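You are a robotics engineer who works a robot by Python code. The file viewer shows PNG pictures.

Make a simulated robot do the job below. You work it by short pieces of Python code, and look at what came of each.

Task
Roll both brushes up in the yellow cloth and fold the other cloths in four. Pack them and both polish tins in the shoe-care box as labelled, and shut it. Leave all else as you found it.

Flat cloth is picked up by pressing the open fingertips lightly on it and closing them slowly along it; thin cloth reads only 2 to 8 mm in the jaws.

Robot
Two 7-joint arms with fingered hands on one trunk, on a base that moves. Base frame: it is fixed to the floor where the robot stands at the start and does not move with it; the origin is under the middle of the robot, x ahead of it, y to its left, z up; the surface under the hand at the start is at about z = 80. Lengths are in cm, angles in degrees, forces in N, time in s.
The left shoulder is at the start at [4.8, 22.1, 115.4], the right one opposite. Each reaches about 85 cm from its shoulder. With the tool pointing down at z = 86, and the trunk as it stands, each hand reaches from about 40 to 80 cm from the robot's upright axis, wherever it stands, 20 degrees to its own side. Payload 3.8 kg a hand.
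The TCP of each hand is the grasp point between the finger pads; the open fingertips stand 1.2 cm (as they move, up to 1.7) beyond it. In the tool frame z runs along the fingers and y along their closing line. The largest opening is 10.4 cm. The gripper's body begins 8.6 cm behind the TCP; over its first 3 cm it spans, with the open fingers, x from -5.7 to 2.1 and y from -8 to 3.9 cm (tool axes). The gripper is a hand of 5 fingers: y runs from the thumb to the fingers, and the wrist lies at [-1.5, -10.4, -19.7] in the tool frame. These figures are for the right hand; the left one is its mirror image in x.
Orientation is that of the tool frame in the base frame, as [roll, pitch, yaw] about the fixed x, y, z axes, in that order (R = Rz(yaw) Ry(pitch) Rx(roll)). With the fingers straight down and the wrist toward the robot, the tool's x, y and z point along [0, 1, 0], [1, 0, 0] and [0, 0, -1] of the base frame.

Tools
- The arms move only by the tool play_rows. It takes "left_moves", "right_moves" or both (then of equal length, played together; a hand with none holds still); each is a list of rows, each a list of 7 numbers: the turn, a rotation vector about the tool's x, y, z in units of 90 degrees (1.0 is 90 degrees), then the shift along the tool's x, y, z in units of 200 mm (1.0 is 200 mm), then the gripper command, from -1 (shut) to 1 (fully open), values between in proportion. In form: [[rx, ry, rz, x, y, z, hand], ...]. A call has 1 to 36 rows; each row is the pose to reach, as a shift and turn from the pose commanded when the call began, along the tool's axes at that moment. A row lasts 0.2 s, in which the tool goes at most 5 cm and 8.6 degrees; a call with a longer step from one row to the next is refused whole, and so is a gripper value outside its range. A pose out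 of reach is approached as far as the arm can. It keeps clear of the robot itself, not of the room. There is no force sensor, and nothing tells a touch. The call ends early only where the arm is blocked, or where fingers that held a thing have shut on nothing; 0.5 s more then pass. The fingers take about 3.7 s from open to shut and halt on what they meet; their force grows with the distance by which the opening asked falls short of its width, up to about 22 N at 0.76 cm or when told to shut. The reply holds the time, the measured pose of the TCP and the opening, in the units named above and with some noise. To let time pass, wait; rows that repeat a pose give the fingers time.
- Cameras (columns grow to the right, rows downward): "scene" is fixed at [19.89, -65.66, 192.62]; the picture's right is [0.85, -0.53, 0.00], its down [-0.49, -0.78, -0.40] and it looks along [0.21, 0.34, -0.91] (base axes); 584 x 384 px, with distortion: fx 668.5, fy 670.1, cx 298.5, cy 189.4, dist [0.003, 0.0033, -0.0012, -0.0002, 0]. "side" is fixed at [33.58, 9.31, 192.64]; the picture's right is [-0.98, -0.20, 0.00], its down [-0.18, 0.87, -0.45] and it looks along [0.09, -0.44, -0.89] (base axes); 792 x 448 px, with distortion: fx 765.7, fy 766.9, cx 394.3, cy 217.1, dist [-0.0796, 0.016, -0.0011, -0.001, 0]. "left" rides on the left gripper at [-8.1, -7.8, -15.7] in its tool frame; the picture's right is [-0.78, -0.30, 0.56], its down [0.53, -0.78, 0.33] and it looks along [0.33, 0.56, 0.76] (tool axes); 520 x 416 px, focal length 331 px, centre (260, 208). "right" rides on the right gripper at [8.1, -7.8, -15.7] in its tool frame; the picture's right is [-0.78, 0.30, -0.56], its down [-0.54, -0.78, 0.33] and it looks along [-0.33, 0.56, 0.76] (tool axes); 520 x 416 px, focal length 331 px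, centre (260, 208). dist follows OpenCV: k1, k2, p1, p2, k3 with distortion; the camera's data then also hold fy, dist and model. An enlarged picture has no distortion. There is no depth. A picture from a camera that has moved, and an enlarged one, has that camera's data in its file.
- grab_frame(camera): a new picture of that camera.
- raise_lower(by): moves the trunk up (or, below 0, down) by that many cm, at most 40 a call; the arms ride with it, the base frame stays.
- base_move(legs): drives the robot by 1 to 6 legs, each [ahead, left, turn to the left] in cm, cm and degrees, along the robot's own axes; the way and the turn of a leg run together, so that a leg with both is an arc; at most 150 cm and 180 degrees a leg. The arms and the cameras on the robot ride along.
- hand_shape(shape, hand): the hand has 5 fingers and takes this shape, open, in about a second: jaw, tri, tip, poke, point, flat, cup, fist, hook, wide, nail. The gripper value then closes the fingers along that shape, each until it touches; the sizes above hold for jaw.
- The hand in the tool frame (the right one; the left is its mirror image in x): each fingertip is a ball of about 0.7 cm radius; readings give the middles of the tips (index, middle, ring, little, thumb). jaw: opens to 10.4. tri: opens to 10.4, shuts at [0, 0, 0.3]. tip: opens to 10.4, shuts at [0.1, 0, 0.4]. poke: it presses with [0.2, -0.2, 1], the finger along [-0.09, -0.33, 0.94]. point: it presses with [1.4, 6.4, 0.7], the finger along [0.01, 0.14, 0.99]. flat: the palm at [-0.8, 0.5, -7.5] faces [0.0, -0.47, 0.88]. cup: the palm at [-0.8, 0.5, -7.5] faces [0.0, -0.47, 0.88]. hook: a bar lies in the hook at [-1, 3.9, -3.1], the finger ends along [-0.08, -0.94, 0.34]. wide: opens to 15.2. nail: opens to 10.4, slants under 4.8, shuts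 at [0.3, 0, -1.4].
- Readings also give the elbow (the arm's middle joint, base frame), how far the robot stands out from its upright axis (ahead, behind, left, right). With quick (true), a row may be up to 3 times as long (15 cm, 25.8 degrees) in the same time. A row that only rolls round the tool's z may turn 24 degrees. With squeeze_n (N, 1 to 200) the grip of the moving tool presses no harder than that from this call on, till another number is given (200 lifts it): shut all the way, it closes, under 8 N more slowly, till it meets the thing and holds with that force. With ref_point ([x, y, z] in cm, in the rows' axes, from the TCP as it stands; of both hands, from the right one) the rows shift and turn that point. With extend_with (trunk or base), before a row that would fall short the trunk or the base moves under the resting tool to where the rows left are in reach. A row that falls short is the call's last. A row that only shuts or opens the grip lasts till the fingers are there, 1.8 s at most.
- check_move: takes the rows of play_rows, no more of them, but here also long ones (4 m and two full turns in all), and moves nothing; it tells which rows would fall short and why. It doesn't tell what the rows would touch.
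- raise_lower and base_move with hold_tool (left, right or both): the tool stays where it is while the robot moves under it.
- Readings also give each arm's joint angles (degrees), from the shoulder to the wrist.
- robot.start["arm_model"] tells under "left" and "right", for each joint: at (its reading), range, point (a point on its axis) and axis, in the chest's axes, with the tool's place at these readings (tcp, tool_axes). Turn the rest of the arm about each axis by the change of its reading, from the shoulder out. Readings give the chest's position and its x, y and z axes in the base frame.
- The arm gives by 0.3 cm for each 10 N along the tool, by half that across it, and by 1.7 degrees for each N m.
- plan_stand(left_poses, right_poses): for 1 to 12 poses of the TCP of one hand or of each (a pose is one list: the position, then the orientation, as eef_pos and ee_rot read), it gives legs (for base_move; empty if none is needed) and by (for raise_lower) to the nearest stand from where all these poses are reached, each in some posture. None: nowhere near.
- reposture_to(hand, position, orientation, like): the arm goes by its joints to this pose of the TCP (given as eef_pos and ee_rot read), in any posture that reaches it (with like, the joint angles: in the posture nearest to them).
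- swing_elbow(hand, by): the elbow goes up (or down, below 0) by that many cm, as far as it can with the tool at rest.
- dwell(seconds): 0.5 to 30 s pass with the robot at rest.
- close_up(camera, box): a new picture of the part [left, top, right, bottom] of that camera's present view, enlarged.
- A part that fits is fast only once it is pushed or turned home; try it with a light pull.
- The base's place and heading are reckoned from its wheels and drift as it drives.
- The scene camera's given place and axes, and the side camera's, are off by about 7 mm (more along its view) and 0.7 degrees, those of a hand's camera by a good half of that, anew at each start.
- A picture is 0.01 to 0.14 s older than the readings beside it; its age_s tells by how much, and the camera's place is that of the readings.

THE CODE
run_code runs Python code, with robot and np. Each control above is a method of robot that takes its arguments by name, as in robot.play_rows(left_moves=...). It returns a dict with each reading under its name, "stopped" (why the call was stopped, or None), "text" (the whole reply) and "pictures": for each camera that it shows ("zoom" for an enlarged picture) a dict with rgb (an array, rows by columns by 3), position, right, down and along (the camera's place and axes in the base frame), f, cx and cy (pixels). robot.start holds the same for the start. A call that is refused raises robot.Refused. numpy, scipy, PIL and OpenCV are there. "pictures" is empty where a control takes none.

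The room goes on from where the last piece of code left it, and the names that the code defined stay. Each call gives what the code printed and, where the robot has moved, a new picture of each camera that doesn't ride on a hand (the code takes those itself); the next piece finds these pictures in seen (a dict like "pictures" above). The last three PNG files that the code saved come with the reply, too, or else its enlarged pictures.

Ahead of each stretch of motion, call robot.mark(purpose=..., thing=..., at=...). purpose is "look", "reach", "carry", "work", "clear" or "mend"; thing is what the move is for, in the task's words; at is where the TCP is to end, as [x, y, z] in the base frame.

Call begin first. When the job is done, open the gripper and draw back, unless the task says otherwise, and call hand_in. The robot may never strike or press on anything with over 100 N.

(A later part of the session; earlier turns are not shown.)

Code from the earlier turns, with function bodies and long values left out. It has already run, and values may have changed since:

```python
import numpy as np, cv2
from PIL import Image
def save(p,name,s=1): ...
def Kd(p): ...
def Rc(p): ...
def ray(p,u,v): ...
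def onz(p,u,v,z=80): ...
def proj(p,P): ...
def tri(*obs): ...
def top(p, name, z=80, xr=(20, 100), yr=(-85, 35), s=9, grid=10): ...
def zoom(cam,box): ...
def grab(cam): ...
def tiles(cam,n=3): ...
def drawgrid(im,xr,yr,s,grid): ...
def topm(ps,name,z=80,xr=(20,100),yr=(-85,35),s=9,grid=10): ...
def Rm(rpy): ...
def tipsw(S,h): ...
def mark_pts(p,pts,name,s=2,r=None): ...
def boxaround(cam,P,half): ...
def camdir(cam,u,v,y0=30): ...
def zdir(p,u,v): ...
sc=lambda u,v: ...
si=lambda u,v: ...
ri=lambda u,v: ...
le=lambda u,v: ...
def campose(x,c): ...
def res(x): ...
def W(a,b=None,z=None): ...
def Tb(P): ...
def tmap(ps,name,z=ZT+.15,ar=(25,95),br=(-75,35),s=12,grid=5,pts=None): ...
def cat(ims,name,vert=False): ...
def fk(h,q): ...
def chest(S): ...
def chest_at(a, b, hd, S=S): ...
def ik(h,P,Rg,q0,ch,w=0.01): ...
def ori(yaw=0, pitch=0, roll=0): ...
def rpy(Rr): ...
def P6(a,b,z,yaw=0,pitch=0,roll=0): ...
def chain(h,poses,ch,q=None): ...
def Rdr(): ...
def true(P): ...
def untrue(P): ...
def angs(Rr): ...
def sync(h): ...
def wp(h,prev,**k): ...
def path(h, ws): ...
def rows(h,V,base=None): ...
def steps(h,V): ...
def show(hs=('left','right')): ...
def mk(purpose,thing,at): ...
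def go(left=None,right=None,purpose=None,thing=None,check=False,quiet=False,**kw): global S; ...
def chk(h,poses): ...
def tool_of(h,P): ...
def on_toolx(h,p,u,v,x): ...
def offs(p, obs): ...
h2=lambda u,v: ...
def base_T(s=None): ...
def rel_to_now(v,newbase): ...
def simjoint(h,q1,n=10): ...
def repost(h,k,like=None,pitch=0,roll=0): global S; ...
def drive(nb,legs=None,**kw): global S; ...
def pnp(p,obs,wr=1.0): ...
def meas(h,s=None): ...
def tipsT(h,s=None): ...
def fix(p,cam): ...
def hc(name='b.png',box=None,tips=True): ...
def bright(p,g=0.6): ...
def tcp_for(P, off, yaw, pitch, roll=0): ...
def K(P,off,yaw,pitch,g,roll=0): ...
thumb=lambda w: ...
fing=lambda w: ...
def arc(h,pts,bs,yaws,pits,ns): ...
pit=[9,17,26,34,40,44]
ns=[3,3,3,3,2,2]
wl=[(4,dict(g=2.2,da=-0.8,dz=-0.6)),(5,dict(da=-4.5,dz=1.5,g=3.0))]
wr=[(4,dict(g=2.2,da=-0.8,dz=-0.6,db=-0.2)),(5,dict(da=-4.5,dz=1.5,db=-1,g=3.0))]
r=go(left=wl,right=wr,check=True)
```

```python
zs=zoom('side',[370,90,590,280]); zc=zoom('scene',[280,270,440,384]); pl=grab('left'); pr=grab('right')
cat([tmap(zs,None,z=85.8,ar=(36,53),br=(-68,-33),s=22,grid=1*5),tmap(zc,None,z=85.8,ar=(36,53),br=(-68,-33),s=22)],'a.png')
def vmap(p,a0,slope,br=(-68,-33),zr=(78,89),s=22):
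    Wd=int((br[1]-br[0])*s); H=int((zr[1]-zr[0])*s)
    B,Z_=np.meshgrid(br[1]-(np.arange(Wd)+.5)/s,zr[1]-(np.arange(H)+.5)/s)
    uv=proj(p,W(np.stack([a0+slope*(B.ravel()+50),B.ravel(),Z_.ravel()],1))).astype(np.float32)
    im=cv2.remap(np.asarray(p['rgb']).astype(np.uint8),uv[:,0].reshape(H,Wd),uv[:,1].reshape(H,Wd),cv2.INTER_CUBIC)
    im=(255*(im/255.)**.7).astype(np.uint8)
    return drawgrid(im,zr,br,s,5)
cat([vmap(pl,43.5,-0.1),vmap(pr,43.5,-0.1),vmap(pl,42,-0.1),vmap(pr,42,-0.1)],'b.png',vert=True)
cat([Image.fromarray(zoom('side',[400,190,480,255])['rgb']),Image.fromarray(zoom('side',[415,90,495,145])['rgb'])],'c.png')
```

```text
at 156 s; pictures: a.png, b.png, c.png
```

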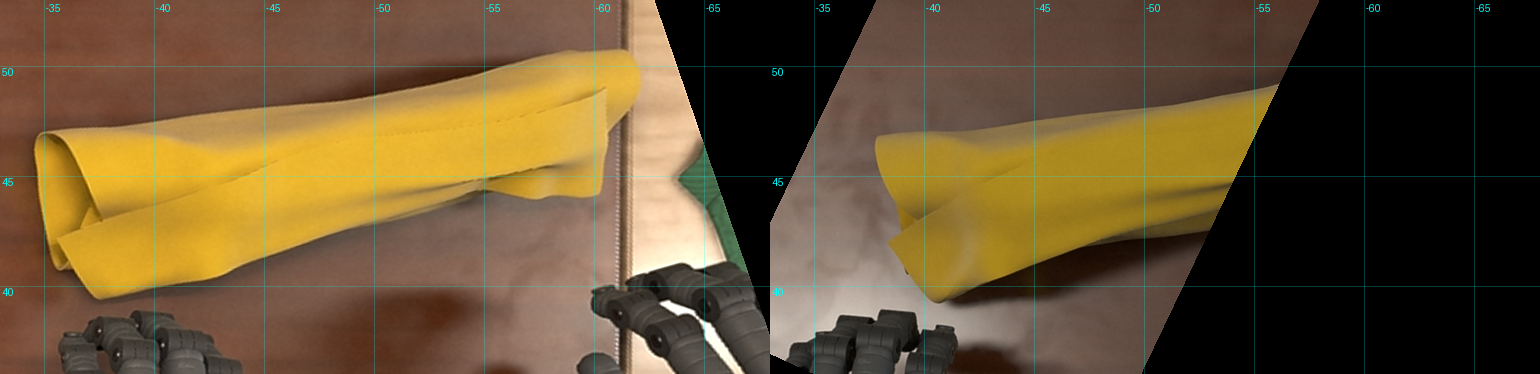

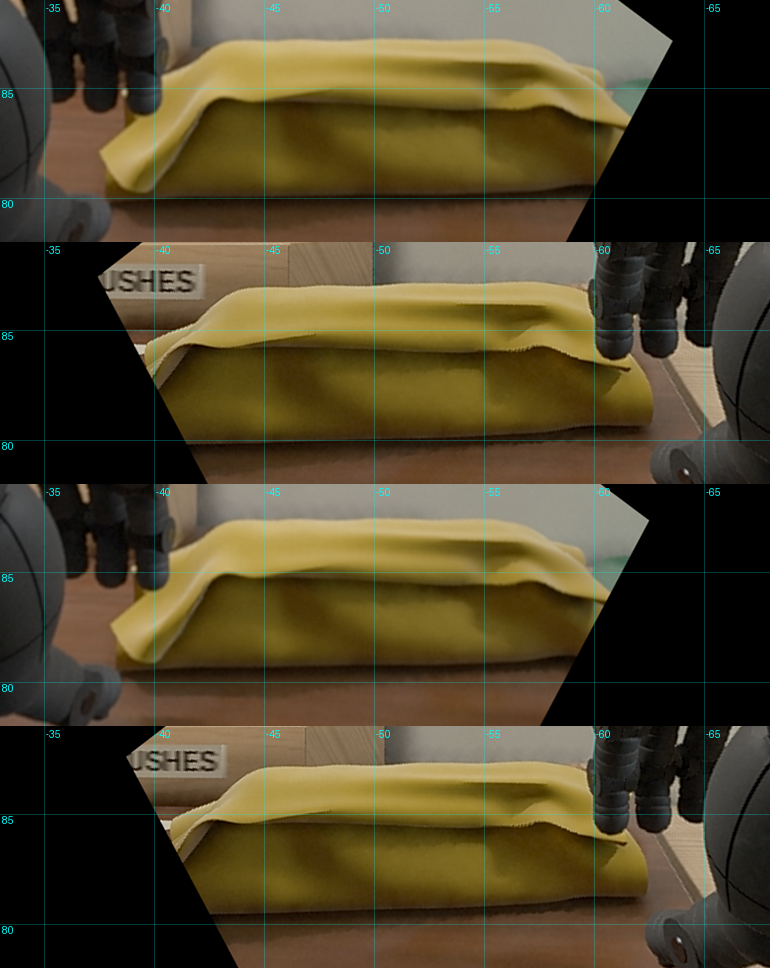

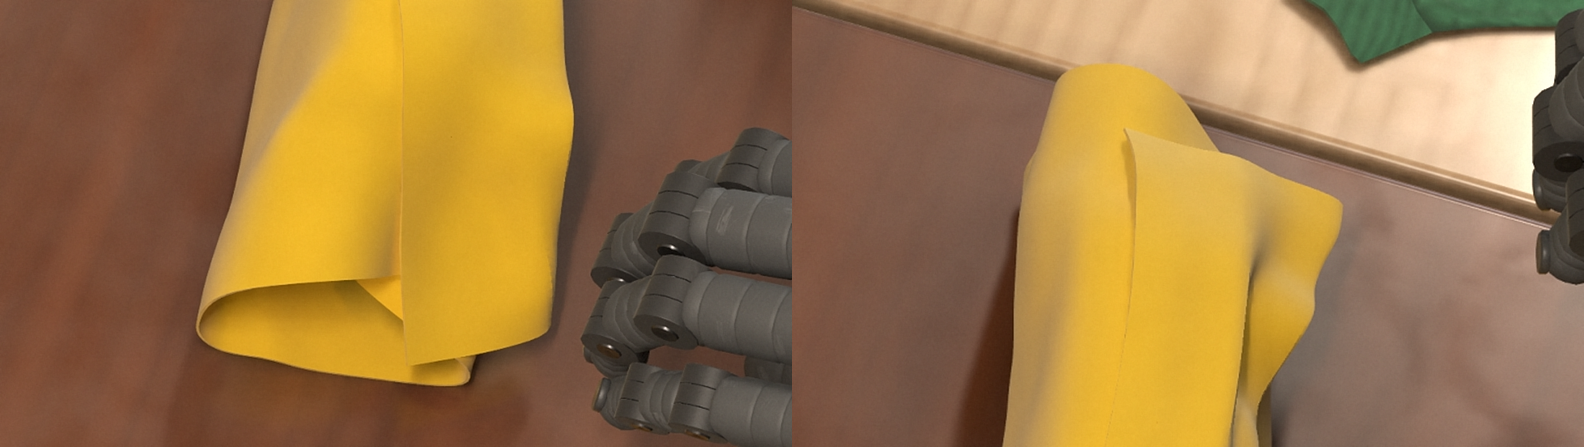

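```python
th=(0,-5.95,0.2)
KT=lambda a,b,z,p=40:K((a,b,z),th,10,p,10.4)
k0=K((39,-57,87),thumb(6.5),14,42,6.5)
wr=[(6,k0),(7,KT(42.6,-50.6,88.0)),(3,KT(44.2,-50.3,86.5))]
wl=[(6,dict(a=36,b=-33,z=89,yaw=-20,pitch=38,g=5)),(10,dict(a=39,b=-22,z=90,yaw=-30,pitch=38,g=8))]
r=go(left=wl,right=wr,check=True)
w2=[(3,KT(44.25,-50.3,85.2)),(3,KT(43.95,-50.3,83.5)),(3,KT(43.7,-50.3,82.0)),(2,KT(43.5,-50.3,81.0))]
go(right=wr+w2,left=wl,check=True)
```

```text
16 {'left': (np.float64(1.66), np.float64(2.76)), 'right': (np.float64(1.67), np.float64(0.88))} left hand would fall short: row 5, 6, 7, 8, 9, 10, 11, 12, 13, 14, 15, 16 (row 5: joint 4 at its end (1 is at the shoulder); short by 1.0 cm and 1.0 degrees; another posture of the arm reaches the last pose; with extend_with the robot looks for a place from which the rows are in reach)
left fingertips at the last pose, as now bent (base frame): [[37.6, -28.8, 90.9], [38.6, -27.4, 90.9], [39.5, -26.0, 91.3], [39.9, -24.4, 92.3], [35.1, -26.1, 88.3]]
right fingertips at the last pose, as now bent (base frame): [[43.5, -55.1, 91.2], [43.6, -56.8, 91.2], [43.4, -58.5, 91.4], [42.8, -60.0, 92.6], [40.0, -55.9, 88.4]]
27 {'left': (np.float64(1.66), np.float64(2.76)), 'right': (np.float64(1.67), np.float64(0.88))} left hand would fall short: row 5, 6, 7, 8, 9, 10, 11, 12, 13, 14, 15, 16, 17, 18, 19, 20, 21, 22 (row 5: joint 4 at its end (1 is at the shoulder); short by 1.0 cm and 1.0 degrees; another posture of the arm reaches the last pose; with extend_with the robot looks for a place from which the rows are in reach)
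left fingertips at the last pose, as now bent (base frame): [[37.6, -28.8, 90.9], [38.6, -27.4, 90.9], [39.5, -26.0, 91.3], [39.9, -24.4, 92.3], [35.1, -26.1, 88.3]]
right fingertips at the last pose, as now bent (base frame): [[42.8, -55.0, 85.7], [42.9, -56.7, 85.7], [42.8, -58.4, 85.9], [42.1, -60.0, 87.1], [39.3, -55.8, 82.9]]
at 156 s; pictures: scene, side
```

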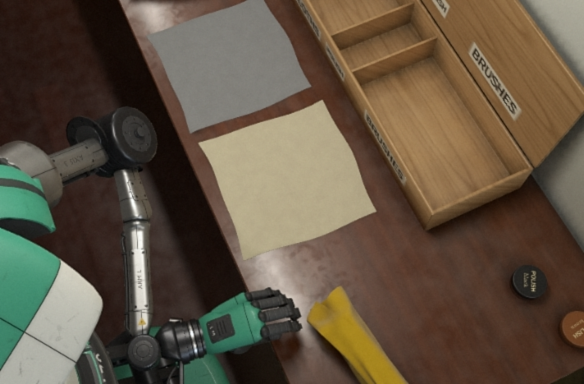

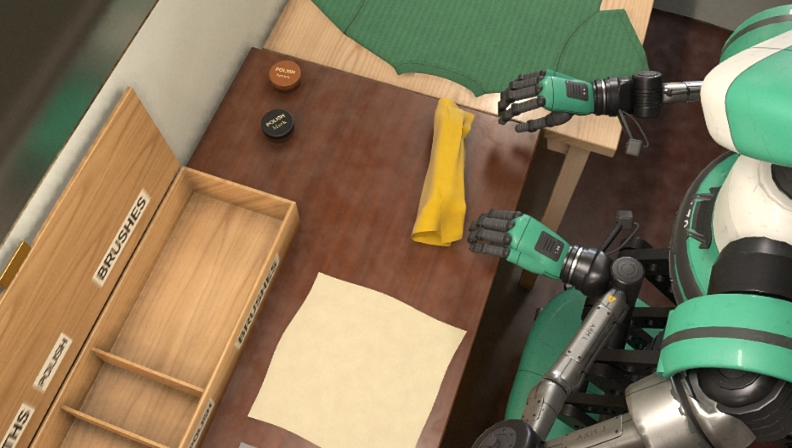

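```python
wl=[(7,dict(a=39,b=-32,z=85.5,yaw=-28,pitch=36,g=5)),(9,dict(a=43,b=-26,z=87,yaw=-48,pitch=28,g=7))]
r=go(left=wl,right=wr,check=True)
if 'every row' in r['text']:
    go(left=wl,right=wr,purpose='reach',thing='yellow cloth')
    print(tipsT('right').round(2))
    hc('a.png',tips=False)
    save(zoom('side',[370,90,590,280]),'b.png')
```

```text
16 {'left': (np.float64(1.47), np.float64(3.61)), 'right': (np.float64(1.67), np.float64(0.88))} every row is in reach
left fingertips at the last pose, as now bent (base frame): [[40.6, -33.6, 87.6], [41.9, -32.7, 87.6], [43.3, -31.6, 88.0], [44.2, -30.4, 89.1], [38.8, -30.0, 85.6]]
right fingertips at the last pose, as now bent (base frame): [[43.5, -55.1, 91.2], [43.6, -56.8, 91.2], [43.4, -58.5, 91.4], [42.8, -60.0, 92.6], [40.0, -55.9, 88.4]]
left meas [ 42.97 -26.05  86.99 -48.26  28.1    0.34] w 6.93 cmd [ 43. -26.  87. -48.  28.   0.   7.] q [  99   79 -123  127  -16   -5   88]
right meas [ 48.5  -49.55  90.47   9.91  40.4    0.13] w 9.54 cmd [ 48.56 -49.53  90.48  10.    40.     0.    10.4 ] q [  2  29 -27 132 -20 -45  42]
[[ 52.88 -48.08  94.01]
 [ 53.34 -49.76  94.04]
 [ 53.47 -51.52  94.35]
 [ 52.27 -53.26  95.61]
 [ 44.15 -50.24  86.53]]
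at 161 s; pictures: scene, side, a.png, b.png
```

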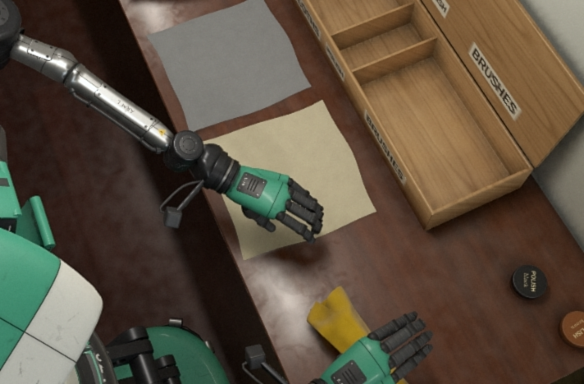

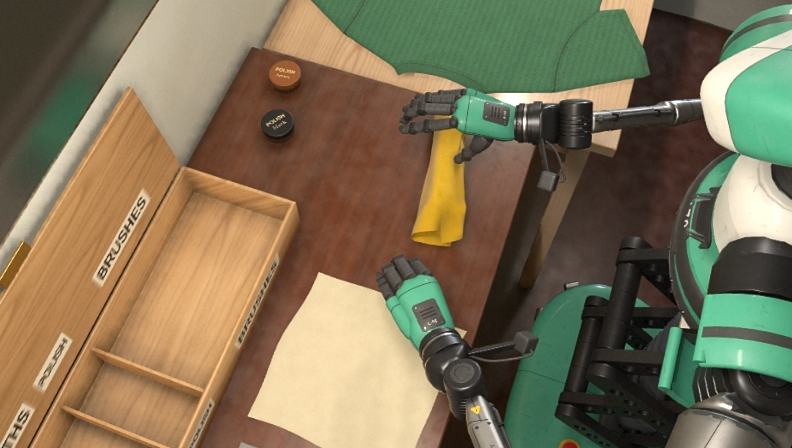

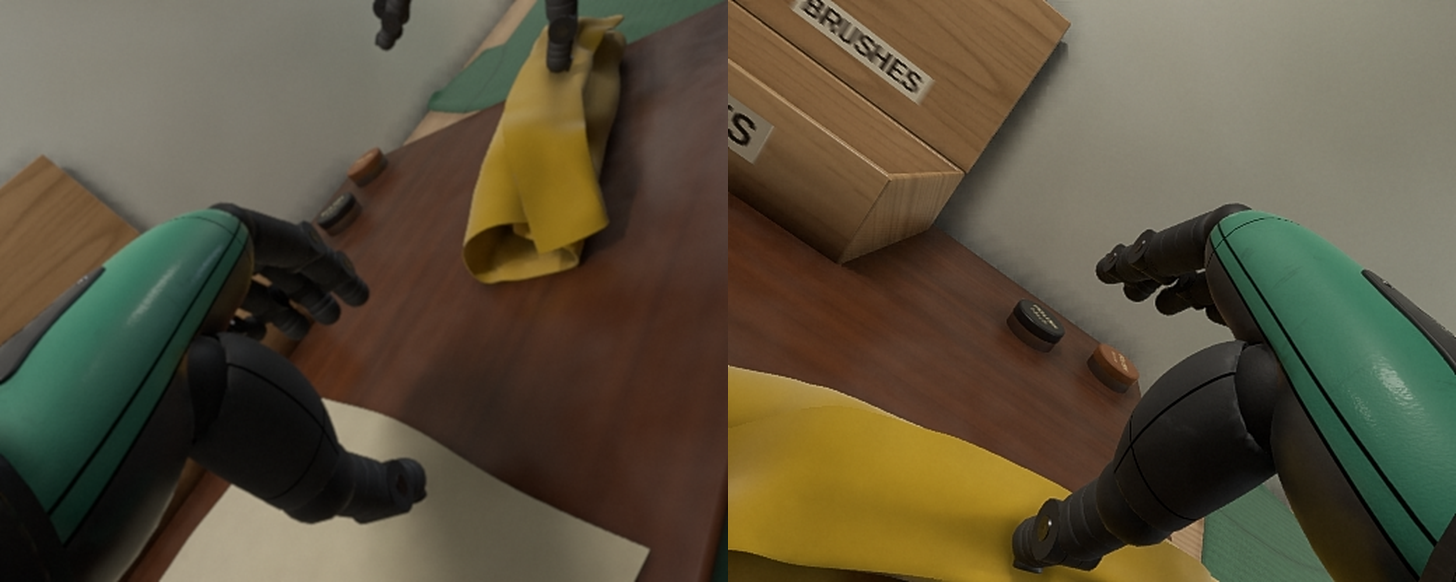

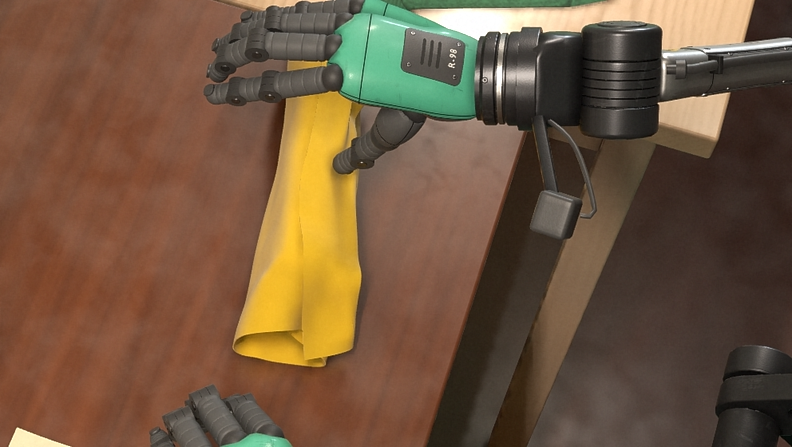

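```python
w2=[(2,KT(44.6,-50.25,85.9)),(3,KT(44.55,-50.25,84.8)),(3,KT(44.2,-50.3,83.4)),(3,KT(43.9,-50.3,82.1)),(2,KT(43.7,-50.3,81.3))]
go(right=w2,purpose='work',thing='yellow cloth')
print(tipsT('right').round(2))
hc('a.png',tips=False)
save(zoom('side',[370,90,590,280]),'b.png'); save(zoom('left',[310,0,500,220]),'c.png',1.5)
```

```text
right meas [ 48.04 -49.48  85.24   9.82  40.1    0.13] w 9.6 cmd [ 48.06 -49.53  85.28  10.    40.     0.    10.4 ] q [ -3  27 -27 126 -28 -37  47]
[[ 52.44 -48.01  88.75]
 [ 52.91 -49.69  88.78]
 [ 53.04 -51.45  89.09]
 [ 51.84 -53.19  90.37]
 [ 43.48 -50.24  81.29]]
at 165 s; pictures: scene, side, a.png, b.png, c.png
```

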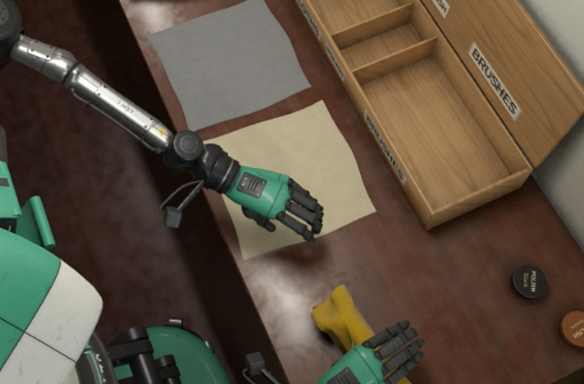

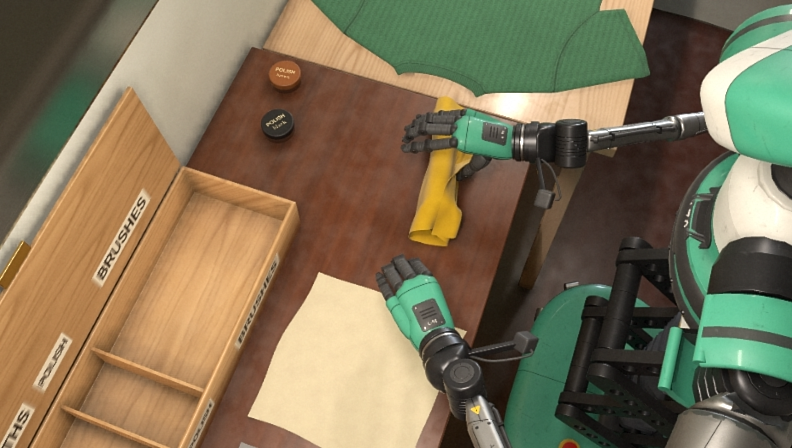

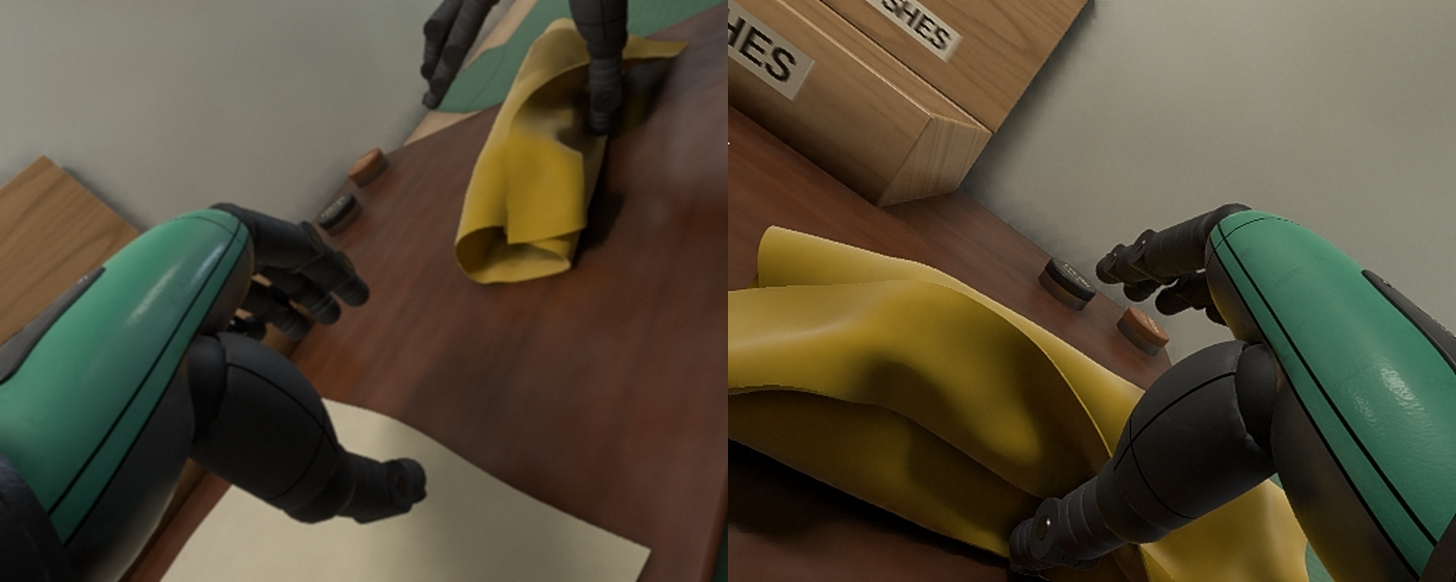

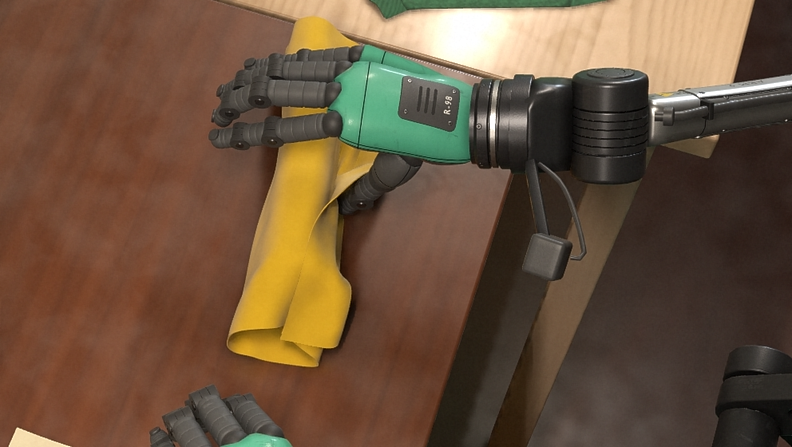

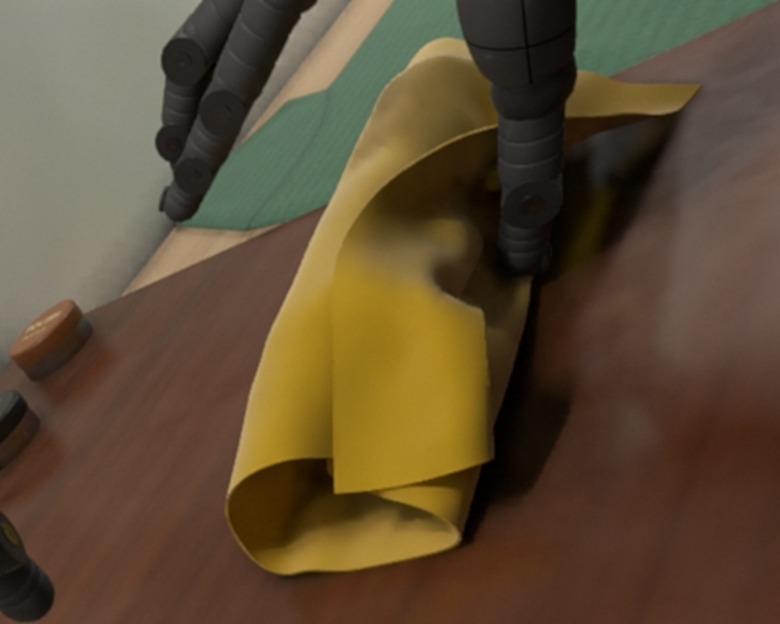

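```python
show()
w2=[(3,KT(41.0,-50.4,81.4)),(4,KT(37.8,-49.5,82.3))]
r=go(right=w2,check=True)
if 'every row' in r['text']:
    go(right=w2,purpose='clear',thing='yellow cloth')
    hc('a.png',tips=False)
    save(zoom('side',[370,90,590,280]),'b.png'); save(zoom('left',[310,0,500,220]),'c.png',1.5)
```

```text
left meas [ 42.97 -26.05  87.07 -48.06  28.1    0.34] w 6.93 cmd [ 43. -26.  87. -48.  28.   0.   7.] q [  99   79 -123  128  -16   -5   88]
right meas [ 48.04 -49.48  85.24   9.82  40.1    0.13] w 9.6 cmd [ 48.06 -49.53  85.28  10.    40.     0.    10.4 ] q [ -3  27 -27 126 -28 -37  47]
7 {'right': (np.float64(1.06), np.float64(0.0))} every row is in reach
right fingertips at the last pose, as now bent (base frame): [[39.9, -53.3, 89.4], [40.1, -55.1, 89.4], [40.0, -56.8, 89.7], [38.7, -58.3, 91.0], [30.8, -54.4, 81.9]]
right meas [ 42.12 -48.69  86.27   9.73  40.2    0.26] w 9.6 cmd [ 42.16 -48.73  86.28  10.    40.     0.    10.4 ] q [-15  27 -26 136 -36 -37  48]
at 169 s; pictures: scene, side, a.png, b.png, c.png
```

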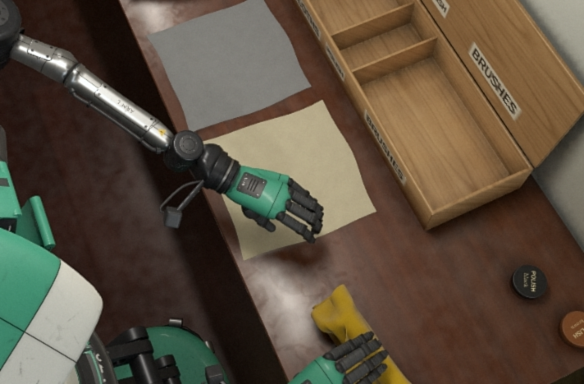

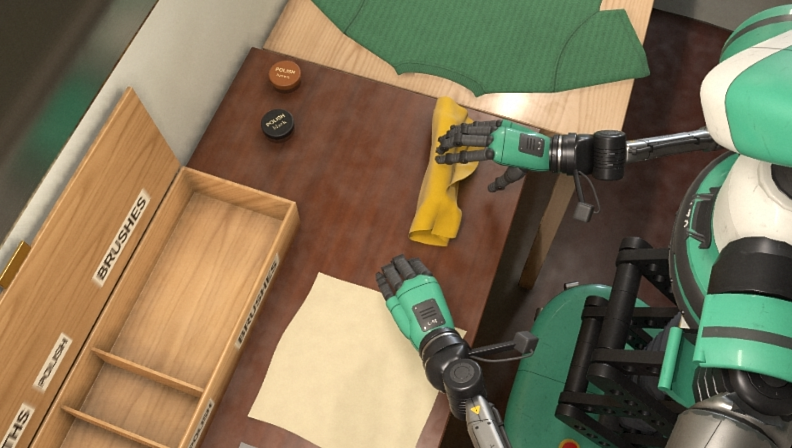

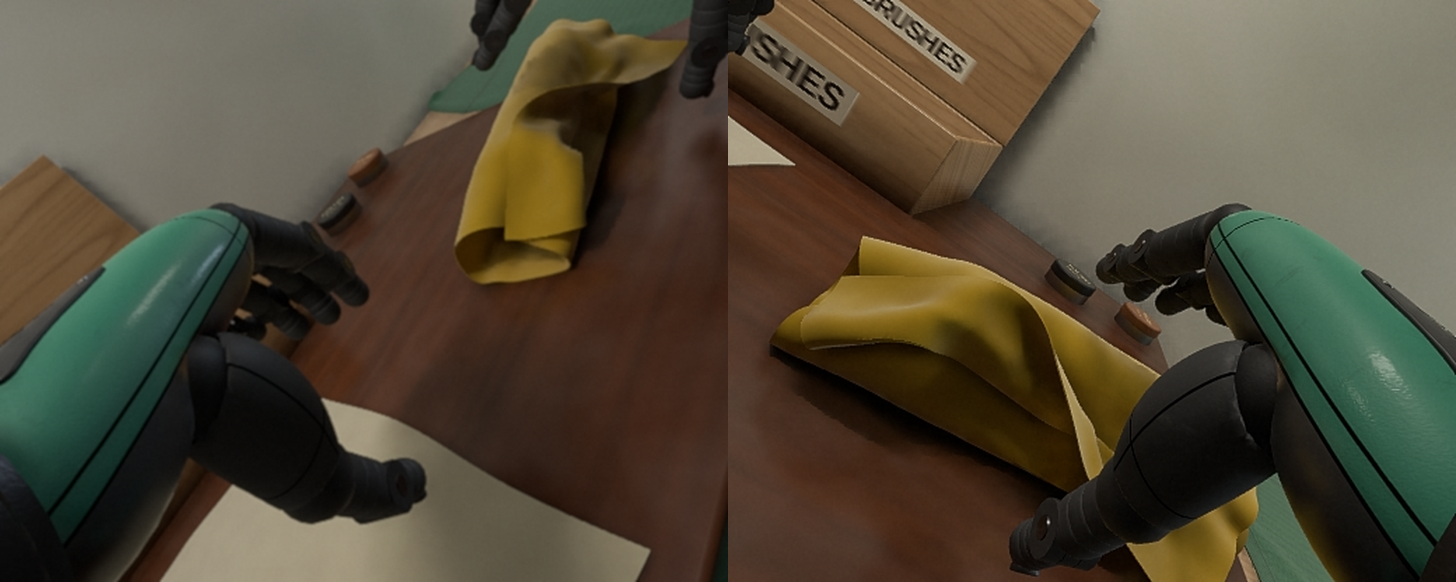

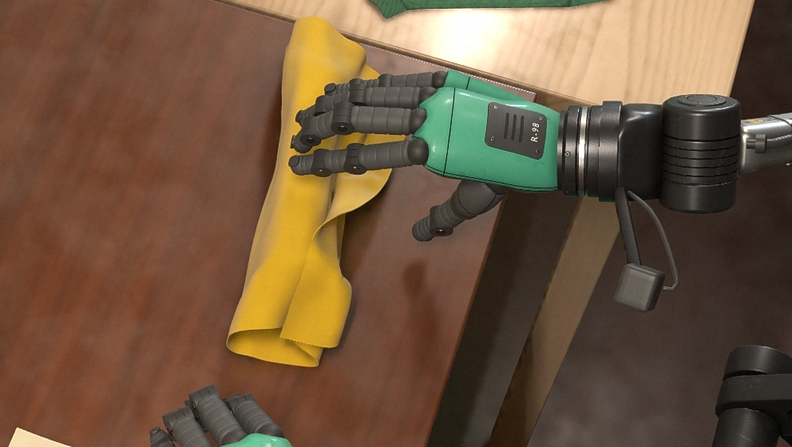

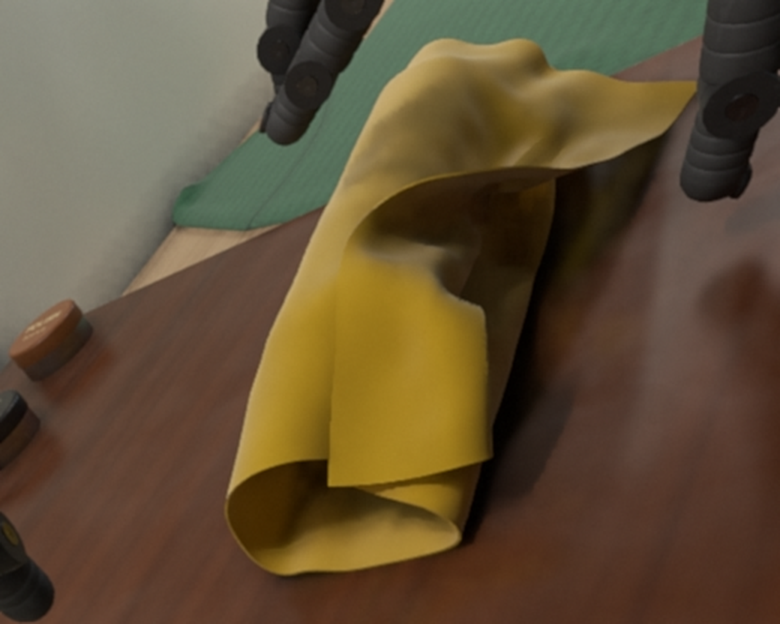

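```python
zs=zoom('side',[370,90,590,280]); zl=zoom('left',[310,0,500,220])
def curve3d(pa,A,pb,B):
    B=np.array(B,float); Bd=np.vstack([np.linspace(B[i],B[i+1],25) for i in range(len(B)-1)])
    rb=[ray(pb,*q) for q in Bd]; out=[]
    for q in A:
        o,r=ray(pa,*q); d=[abs(np.dot(np.cross(r,r2),o2-o))/np.linalg.norm(np.cross(r,r2)) for o2,r2 in rb]
        i=int(np.argmin(d)); P,e=tri((pa,*q),(pb,*Bd[i])); out.append(Tb(P)); print(q,Tb(P).round(1),e,Bd[i].round())
    return np.array(out)
E=curve3d(zs,[(282,342),(296,295),(308,255),(316,232),(326,218),(345,212),(368,200),(385,185),(390,170)],zl,np.array([(329,487),(335,350),(342,260),(360,220),(400,192),(450,177),(520,167),(580,165),(640,148),(695,85)])/1.5)
pr=grab('right'); mark_pts(pr,W(E),'a.png')
zc=zoom('scene',[280,270,440,384]); mark_pts(zc,W(E),'b.png')
```

```text
(282, 342) [ 44.1 -37.7  83.2] [0.22, 0.22] [219. 325.]
(296, 295) [ 44.3 -40.5  84.6] [0.02, 0.02] [222. 260.]
(308, 255) [ 44.2 -42.9  86.2] [0.02, 0.02] [226. 196.]
(316, 232) [ 44.2 -44.5  86.9] [0.01, 0.01] [234. 161.]
(326, 218) [ 43.8 -45.7  87. ] [0.01, 0.01] [250. 140.]
(345, 212) [ 42.8 -46.7  86.7] [0.0, 0.0] [283. 123.]
(368, 200) [ 41.7 -49.   85.2] [0.01, 0.01] [339. 112.]
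(385, 185) [ 41.1 -51.8  83.2] [0.01, 0.01] [388. 110.]
(390, 170) [ 41.2 -53.7  82.2] [0.01, 0.01] [405. 105.]
at 172 s; pictures: a.png, b.png
```

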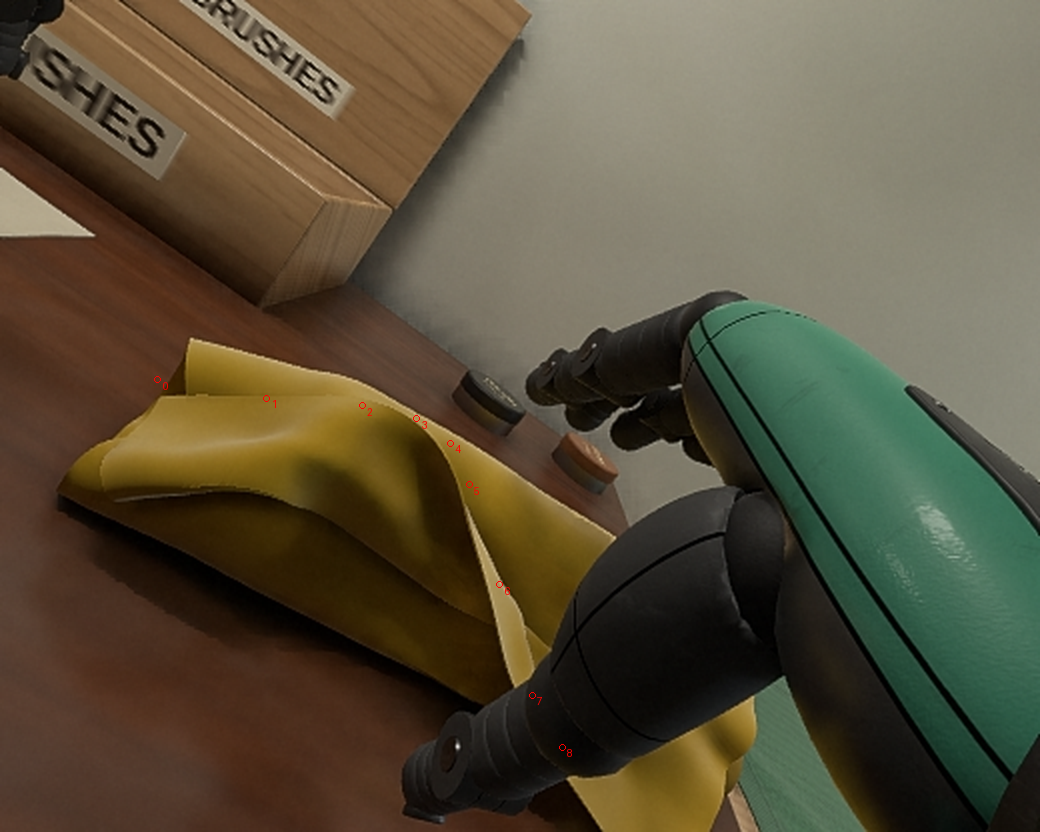

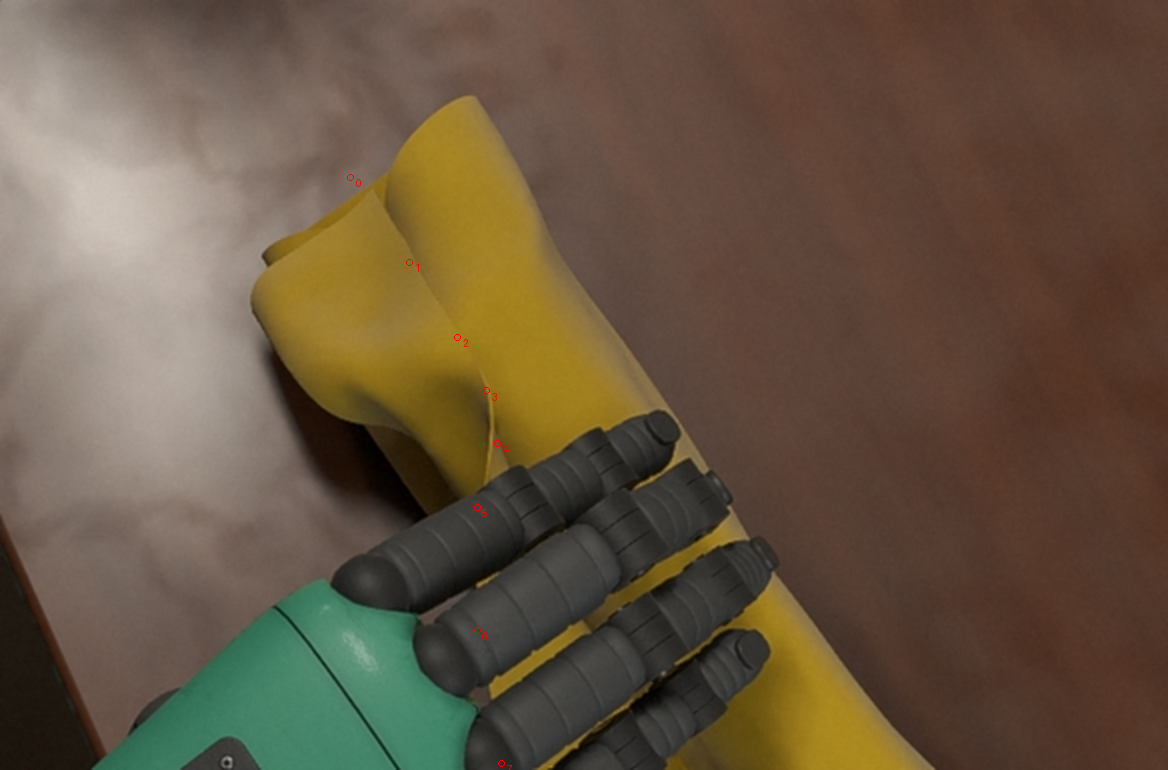

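```python
ix=lambda w:(0.6,w/2+0.7,0.4)
KI=lambda a,b,z,y=18,p=14,w=9:K((a,b,z),ix(w),y,p,w)
wr=[(5,KI(44.2,-49.3,88.6,16,20)),(3,KI(43.6,-49.2,86.0)),(3,KI(42.8,-46.2,84.9)),(3,KI(41.7,-43.5,83.8)),(3,KI(40.0,-41.5,82.8)),(2,KI(38.8,-40.8,82.4))]
r=go(right=wr,check=True)
if 'every row' in r['text']:
    go(right=wr,purpose='work',thing='yellow cloth')
    hc('a.png',tips=False)
    save(zoom('side',[370,90,590,280]),'b.png'); save(zoom('left',[310,0,500,220]),'c.png',1.5)
```

```text
19 {'right': (np.float64(1.31), np.float64(5.14))} right hand would fall short: row 5 (row 5: joint 4 at its end (1 is at the shoulder); short by 0.6 cm and 3.0 degrees; another posture of the arm reaches the last pose; with extend_with the robot looks for a place from which the rows are in reach)
right fingertips at the last pose, as now bent (base frame): [[33.5, -45.7, 82.3], [34.0, -47.4, 82.2], [34.3, -49.1, 82.6], [33.8, -50.7, 84.4], [22.4, -48.5, 79.6]]
at 174 s; pictures: scene, side
```

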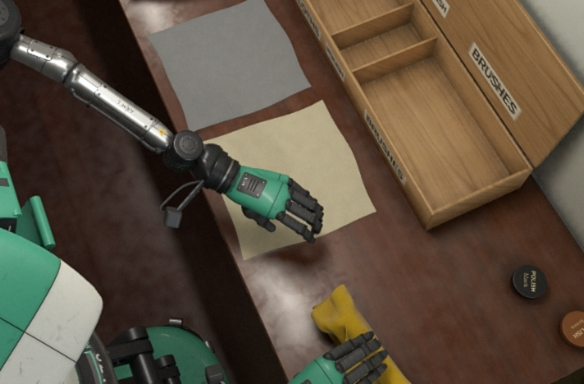

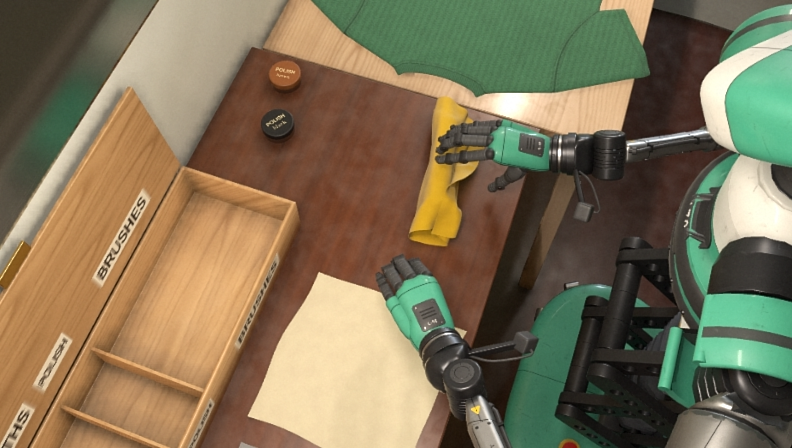

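```python
for (y,p,w) in [(18,14,8),(20,10,7.5),(22,8,7)]:
    KI=lambda a,b,z,y=y,p=p,w=w:K((a,b,z),ix(w),y,p,w)
    wr=[(5,KI(44.3,-49.3,88.0,y-2,p+6)),(3,KI(43.6,-49.2,86.0)),(3,KI(42.8,-46.2,84.9)),(3,KI(41.7,-43.5,83.8)),(3,KI(40.0,-41.5,82.9)),(2,KI(38.8,-40.8,82.7))]
    r=go(right=wr,check=True)
    if 'every row' in r['text']: break
if 'every row' in r['text']:
    V=path('right',wr); print([[float(x) for x in (v[:3]+Tb(ori(*v[3:6])@np.array(thumb(v[6])))).round(1)[[0,2]]] for v in V])
    go(right=wr,purpose='work',thing='yellow cloth')
    hc('a.png',tips=False)
    save(zoom('side',[370,90,590,280]),'b.png'); save(zoom('left',[310,0,500,220]),'c.png',1.5)
```

```text
19 {'right': (np.float64(1.31), np.float64(5.14))} every row is in reach
right fingertips at the last pose, as now bent (base frame): [[34.0, -45.6, 82.7], [34.4, -47.3, 82.6], [34.8, -49.0, 83.0], [34.3, -50.6, 84.8], [22.8, -48.4, 80.0]]
[[37.5, 82.6], [37.1, 83.2], [36.7, 83.9], [36.3, 84.5], [35.9, 84.9], [35.5, 84.8], [35.3, 84.3], [35.0, 83.8], [34.8, 83.4], [34.5, 83.1], [34.2, 82.7], [33.9, 82.3], [33.5, 82.0], [33.1, 81.6], [32.6, 81.3], [32.0, 80.9], [31.4, 80.7], [30.7, 80.6], [30.2, 80.5]]
right meas [ 34.54 -42.82  81.96  17.9   14.3    0.  ] w 7.95 cmd [ 34.56 -42.81  81.95  18.    14.     0.     8.  ] q [ -1  30 -43 139 -14 -69  36]
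at 180 s; pictures: scene, side, a.png, b.png, c.png
```

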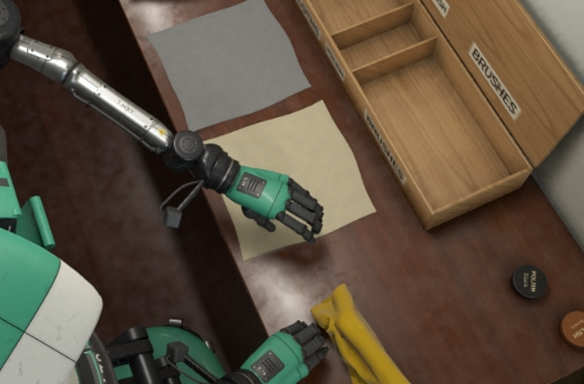

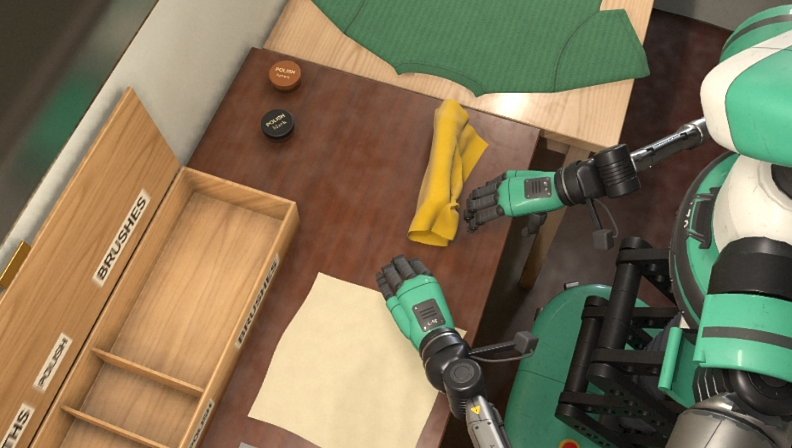

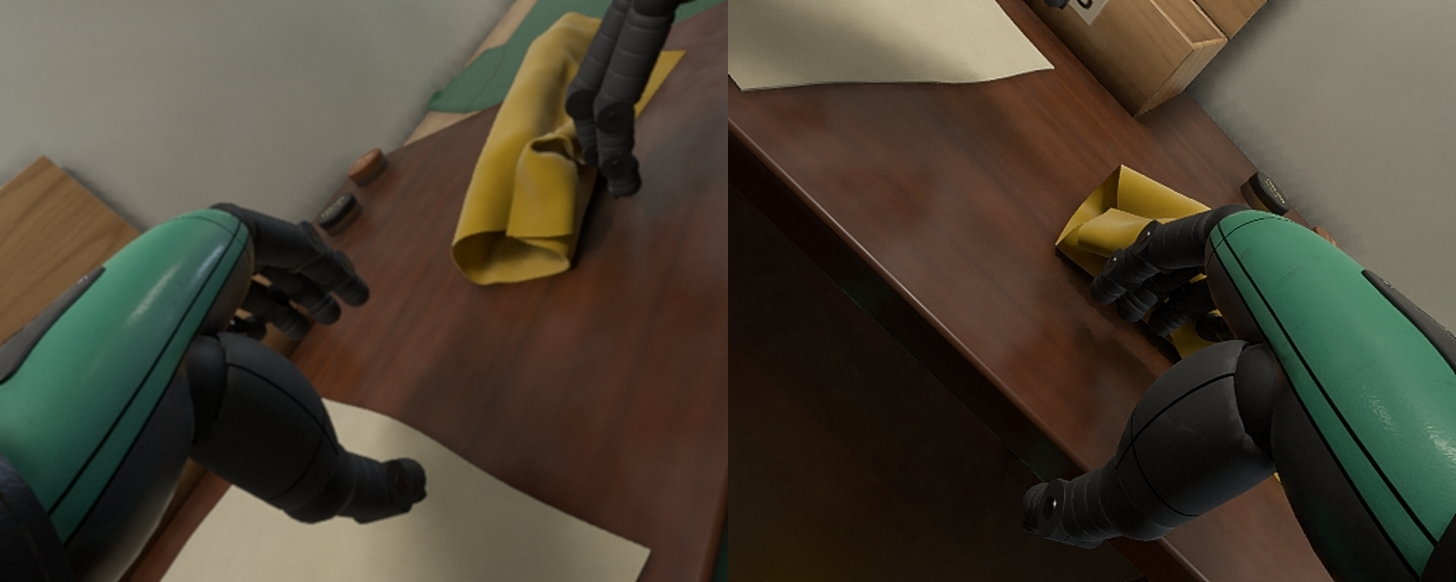

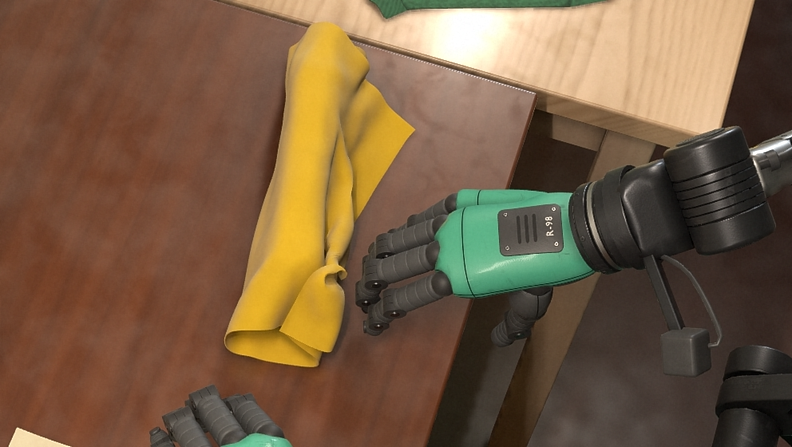

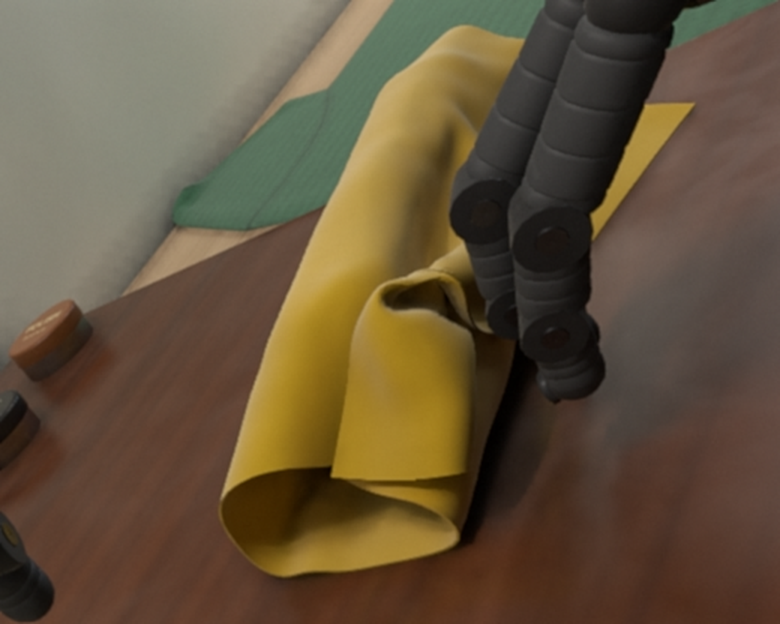

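```python
zs=zoom('side',[405,185,480,255]); zl=zoom('left',[335,70,445,170]); zc=zoom('scene',[295,275,395,365])
save(zs,'a.png',1.5); save(zl,'b.png',2); save(zc,'c.png',2)
```

```text
at 180 s; pictures: a.png, b.png, c.png
```

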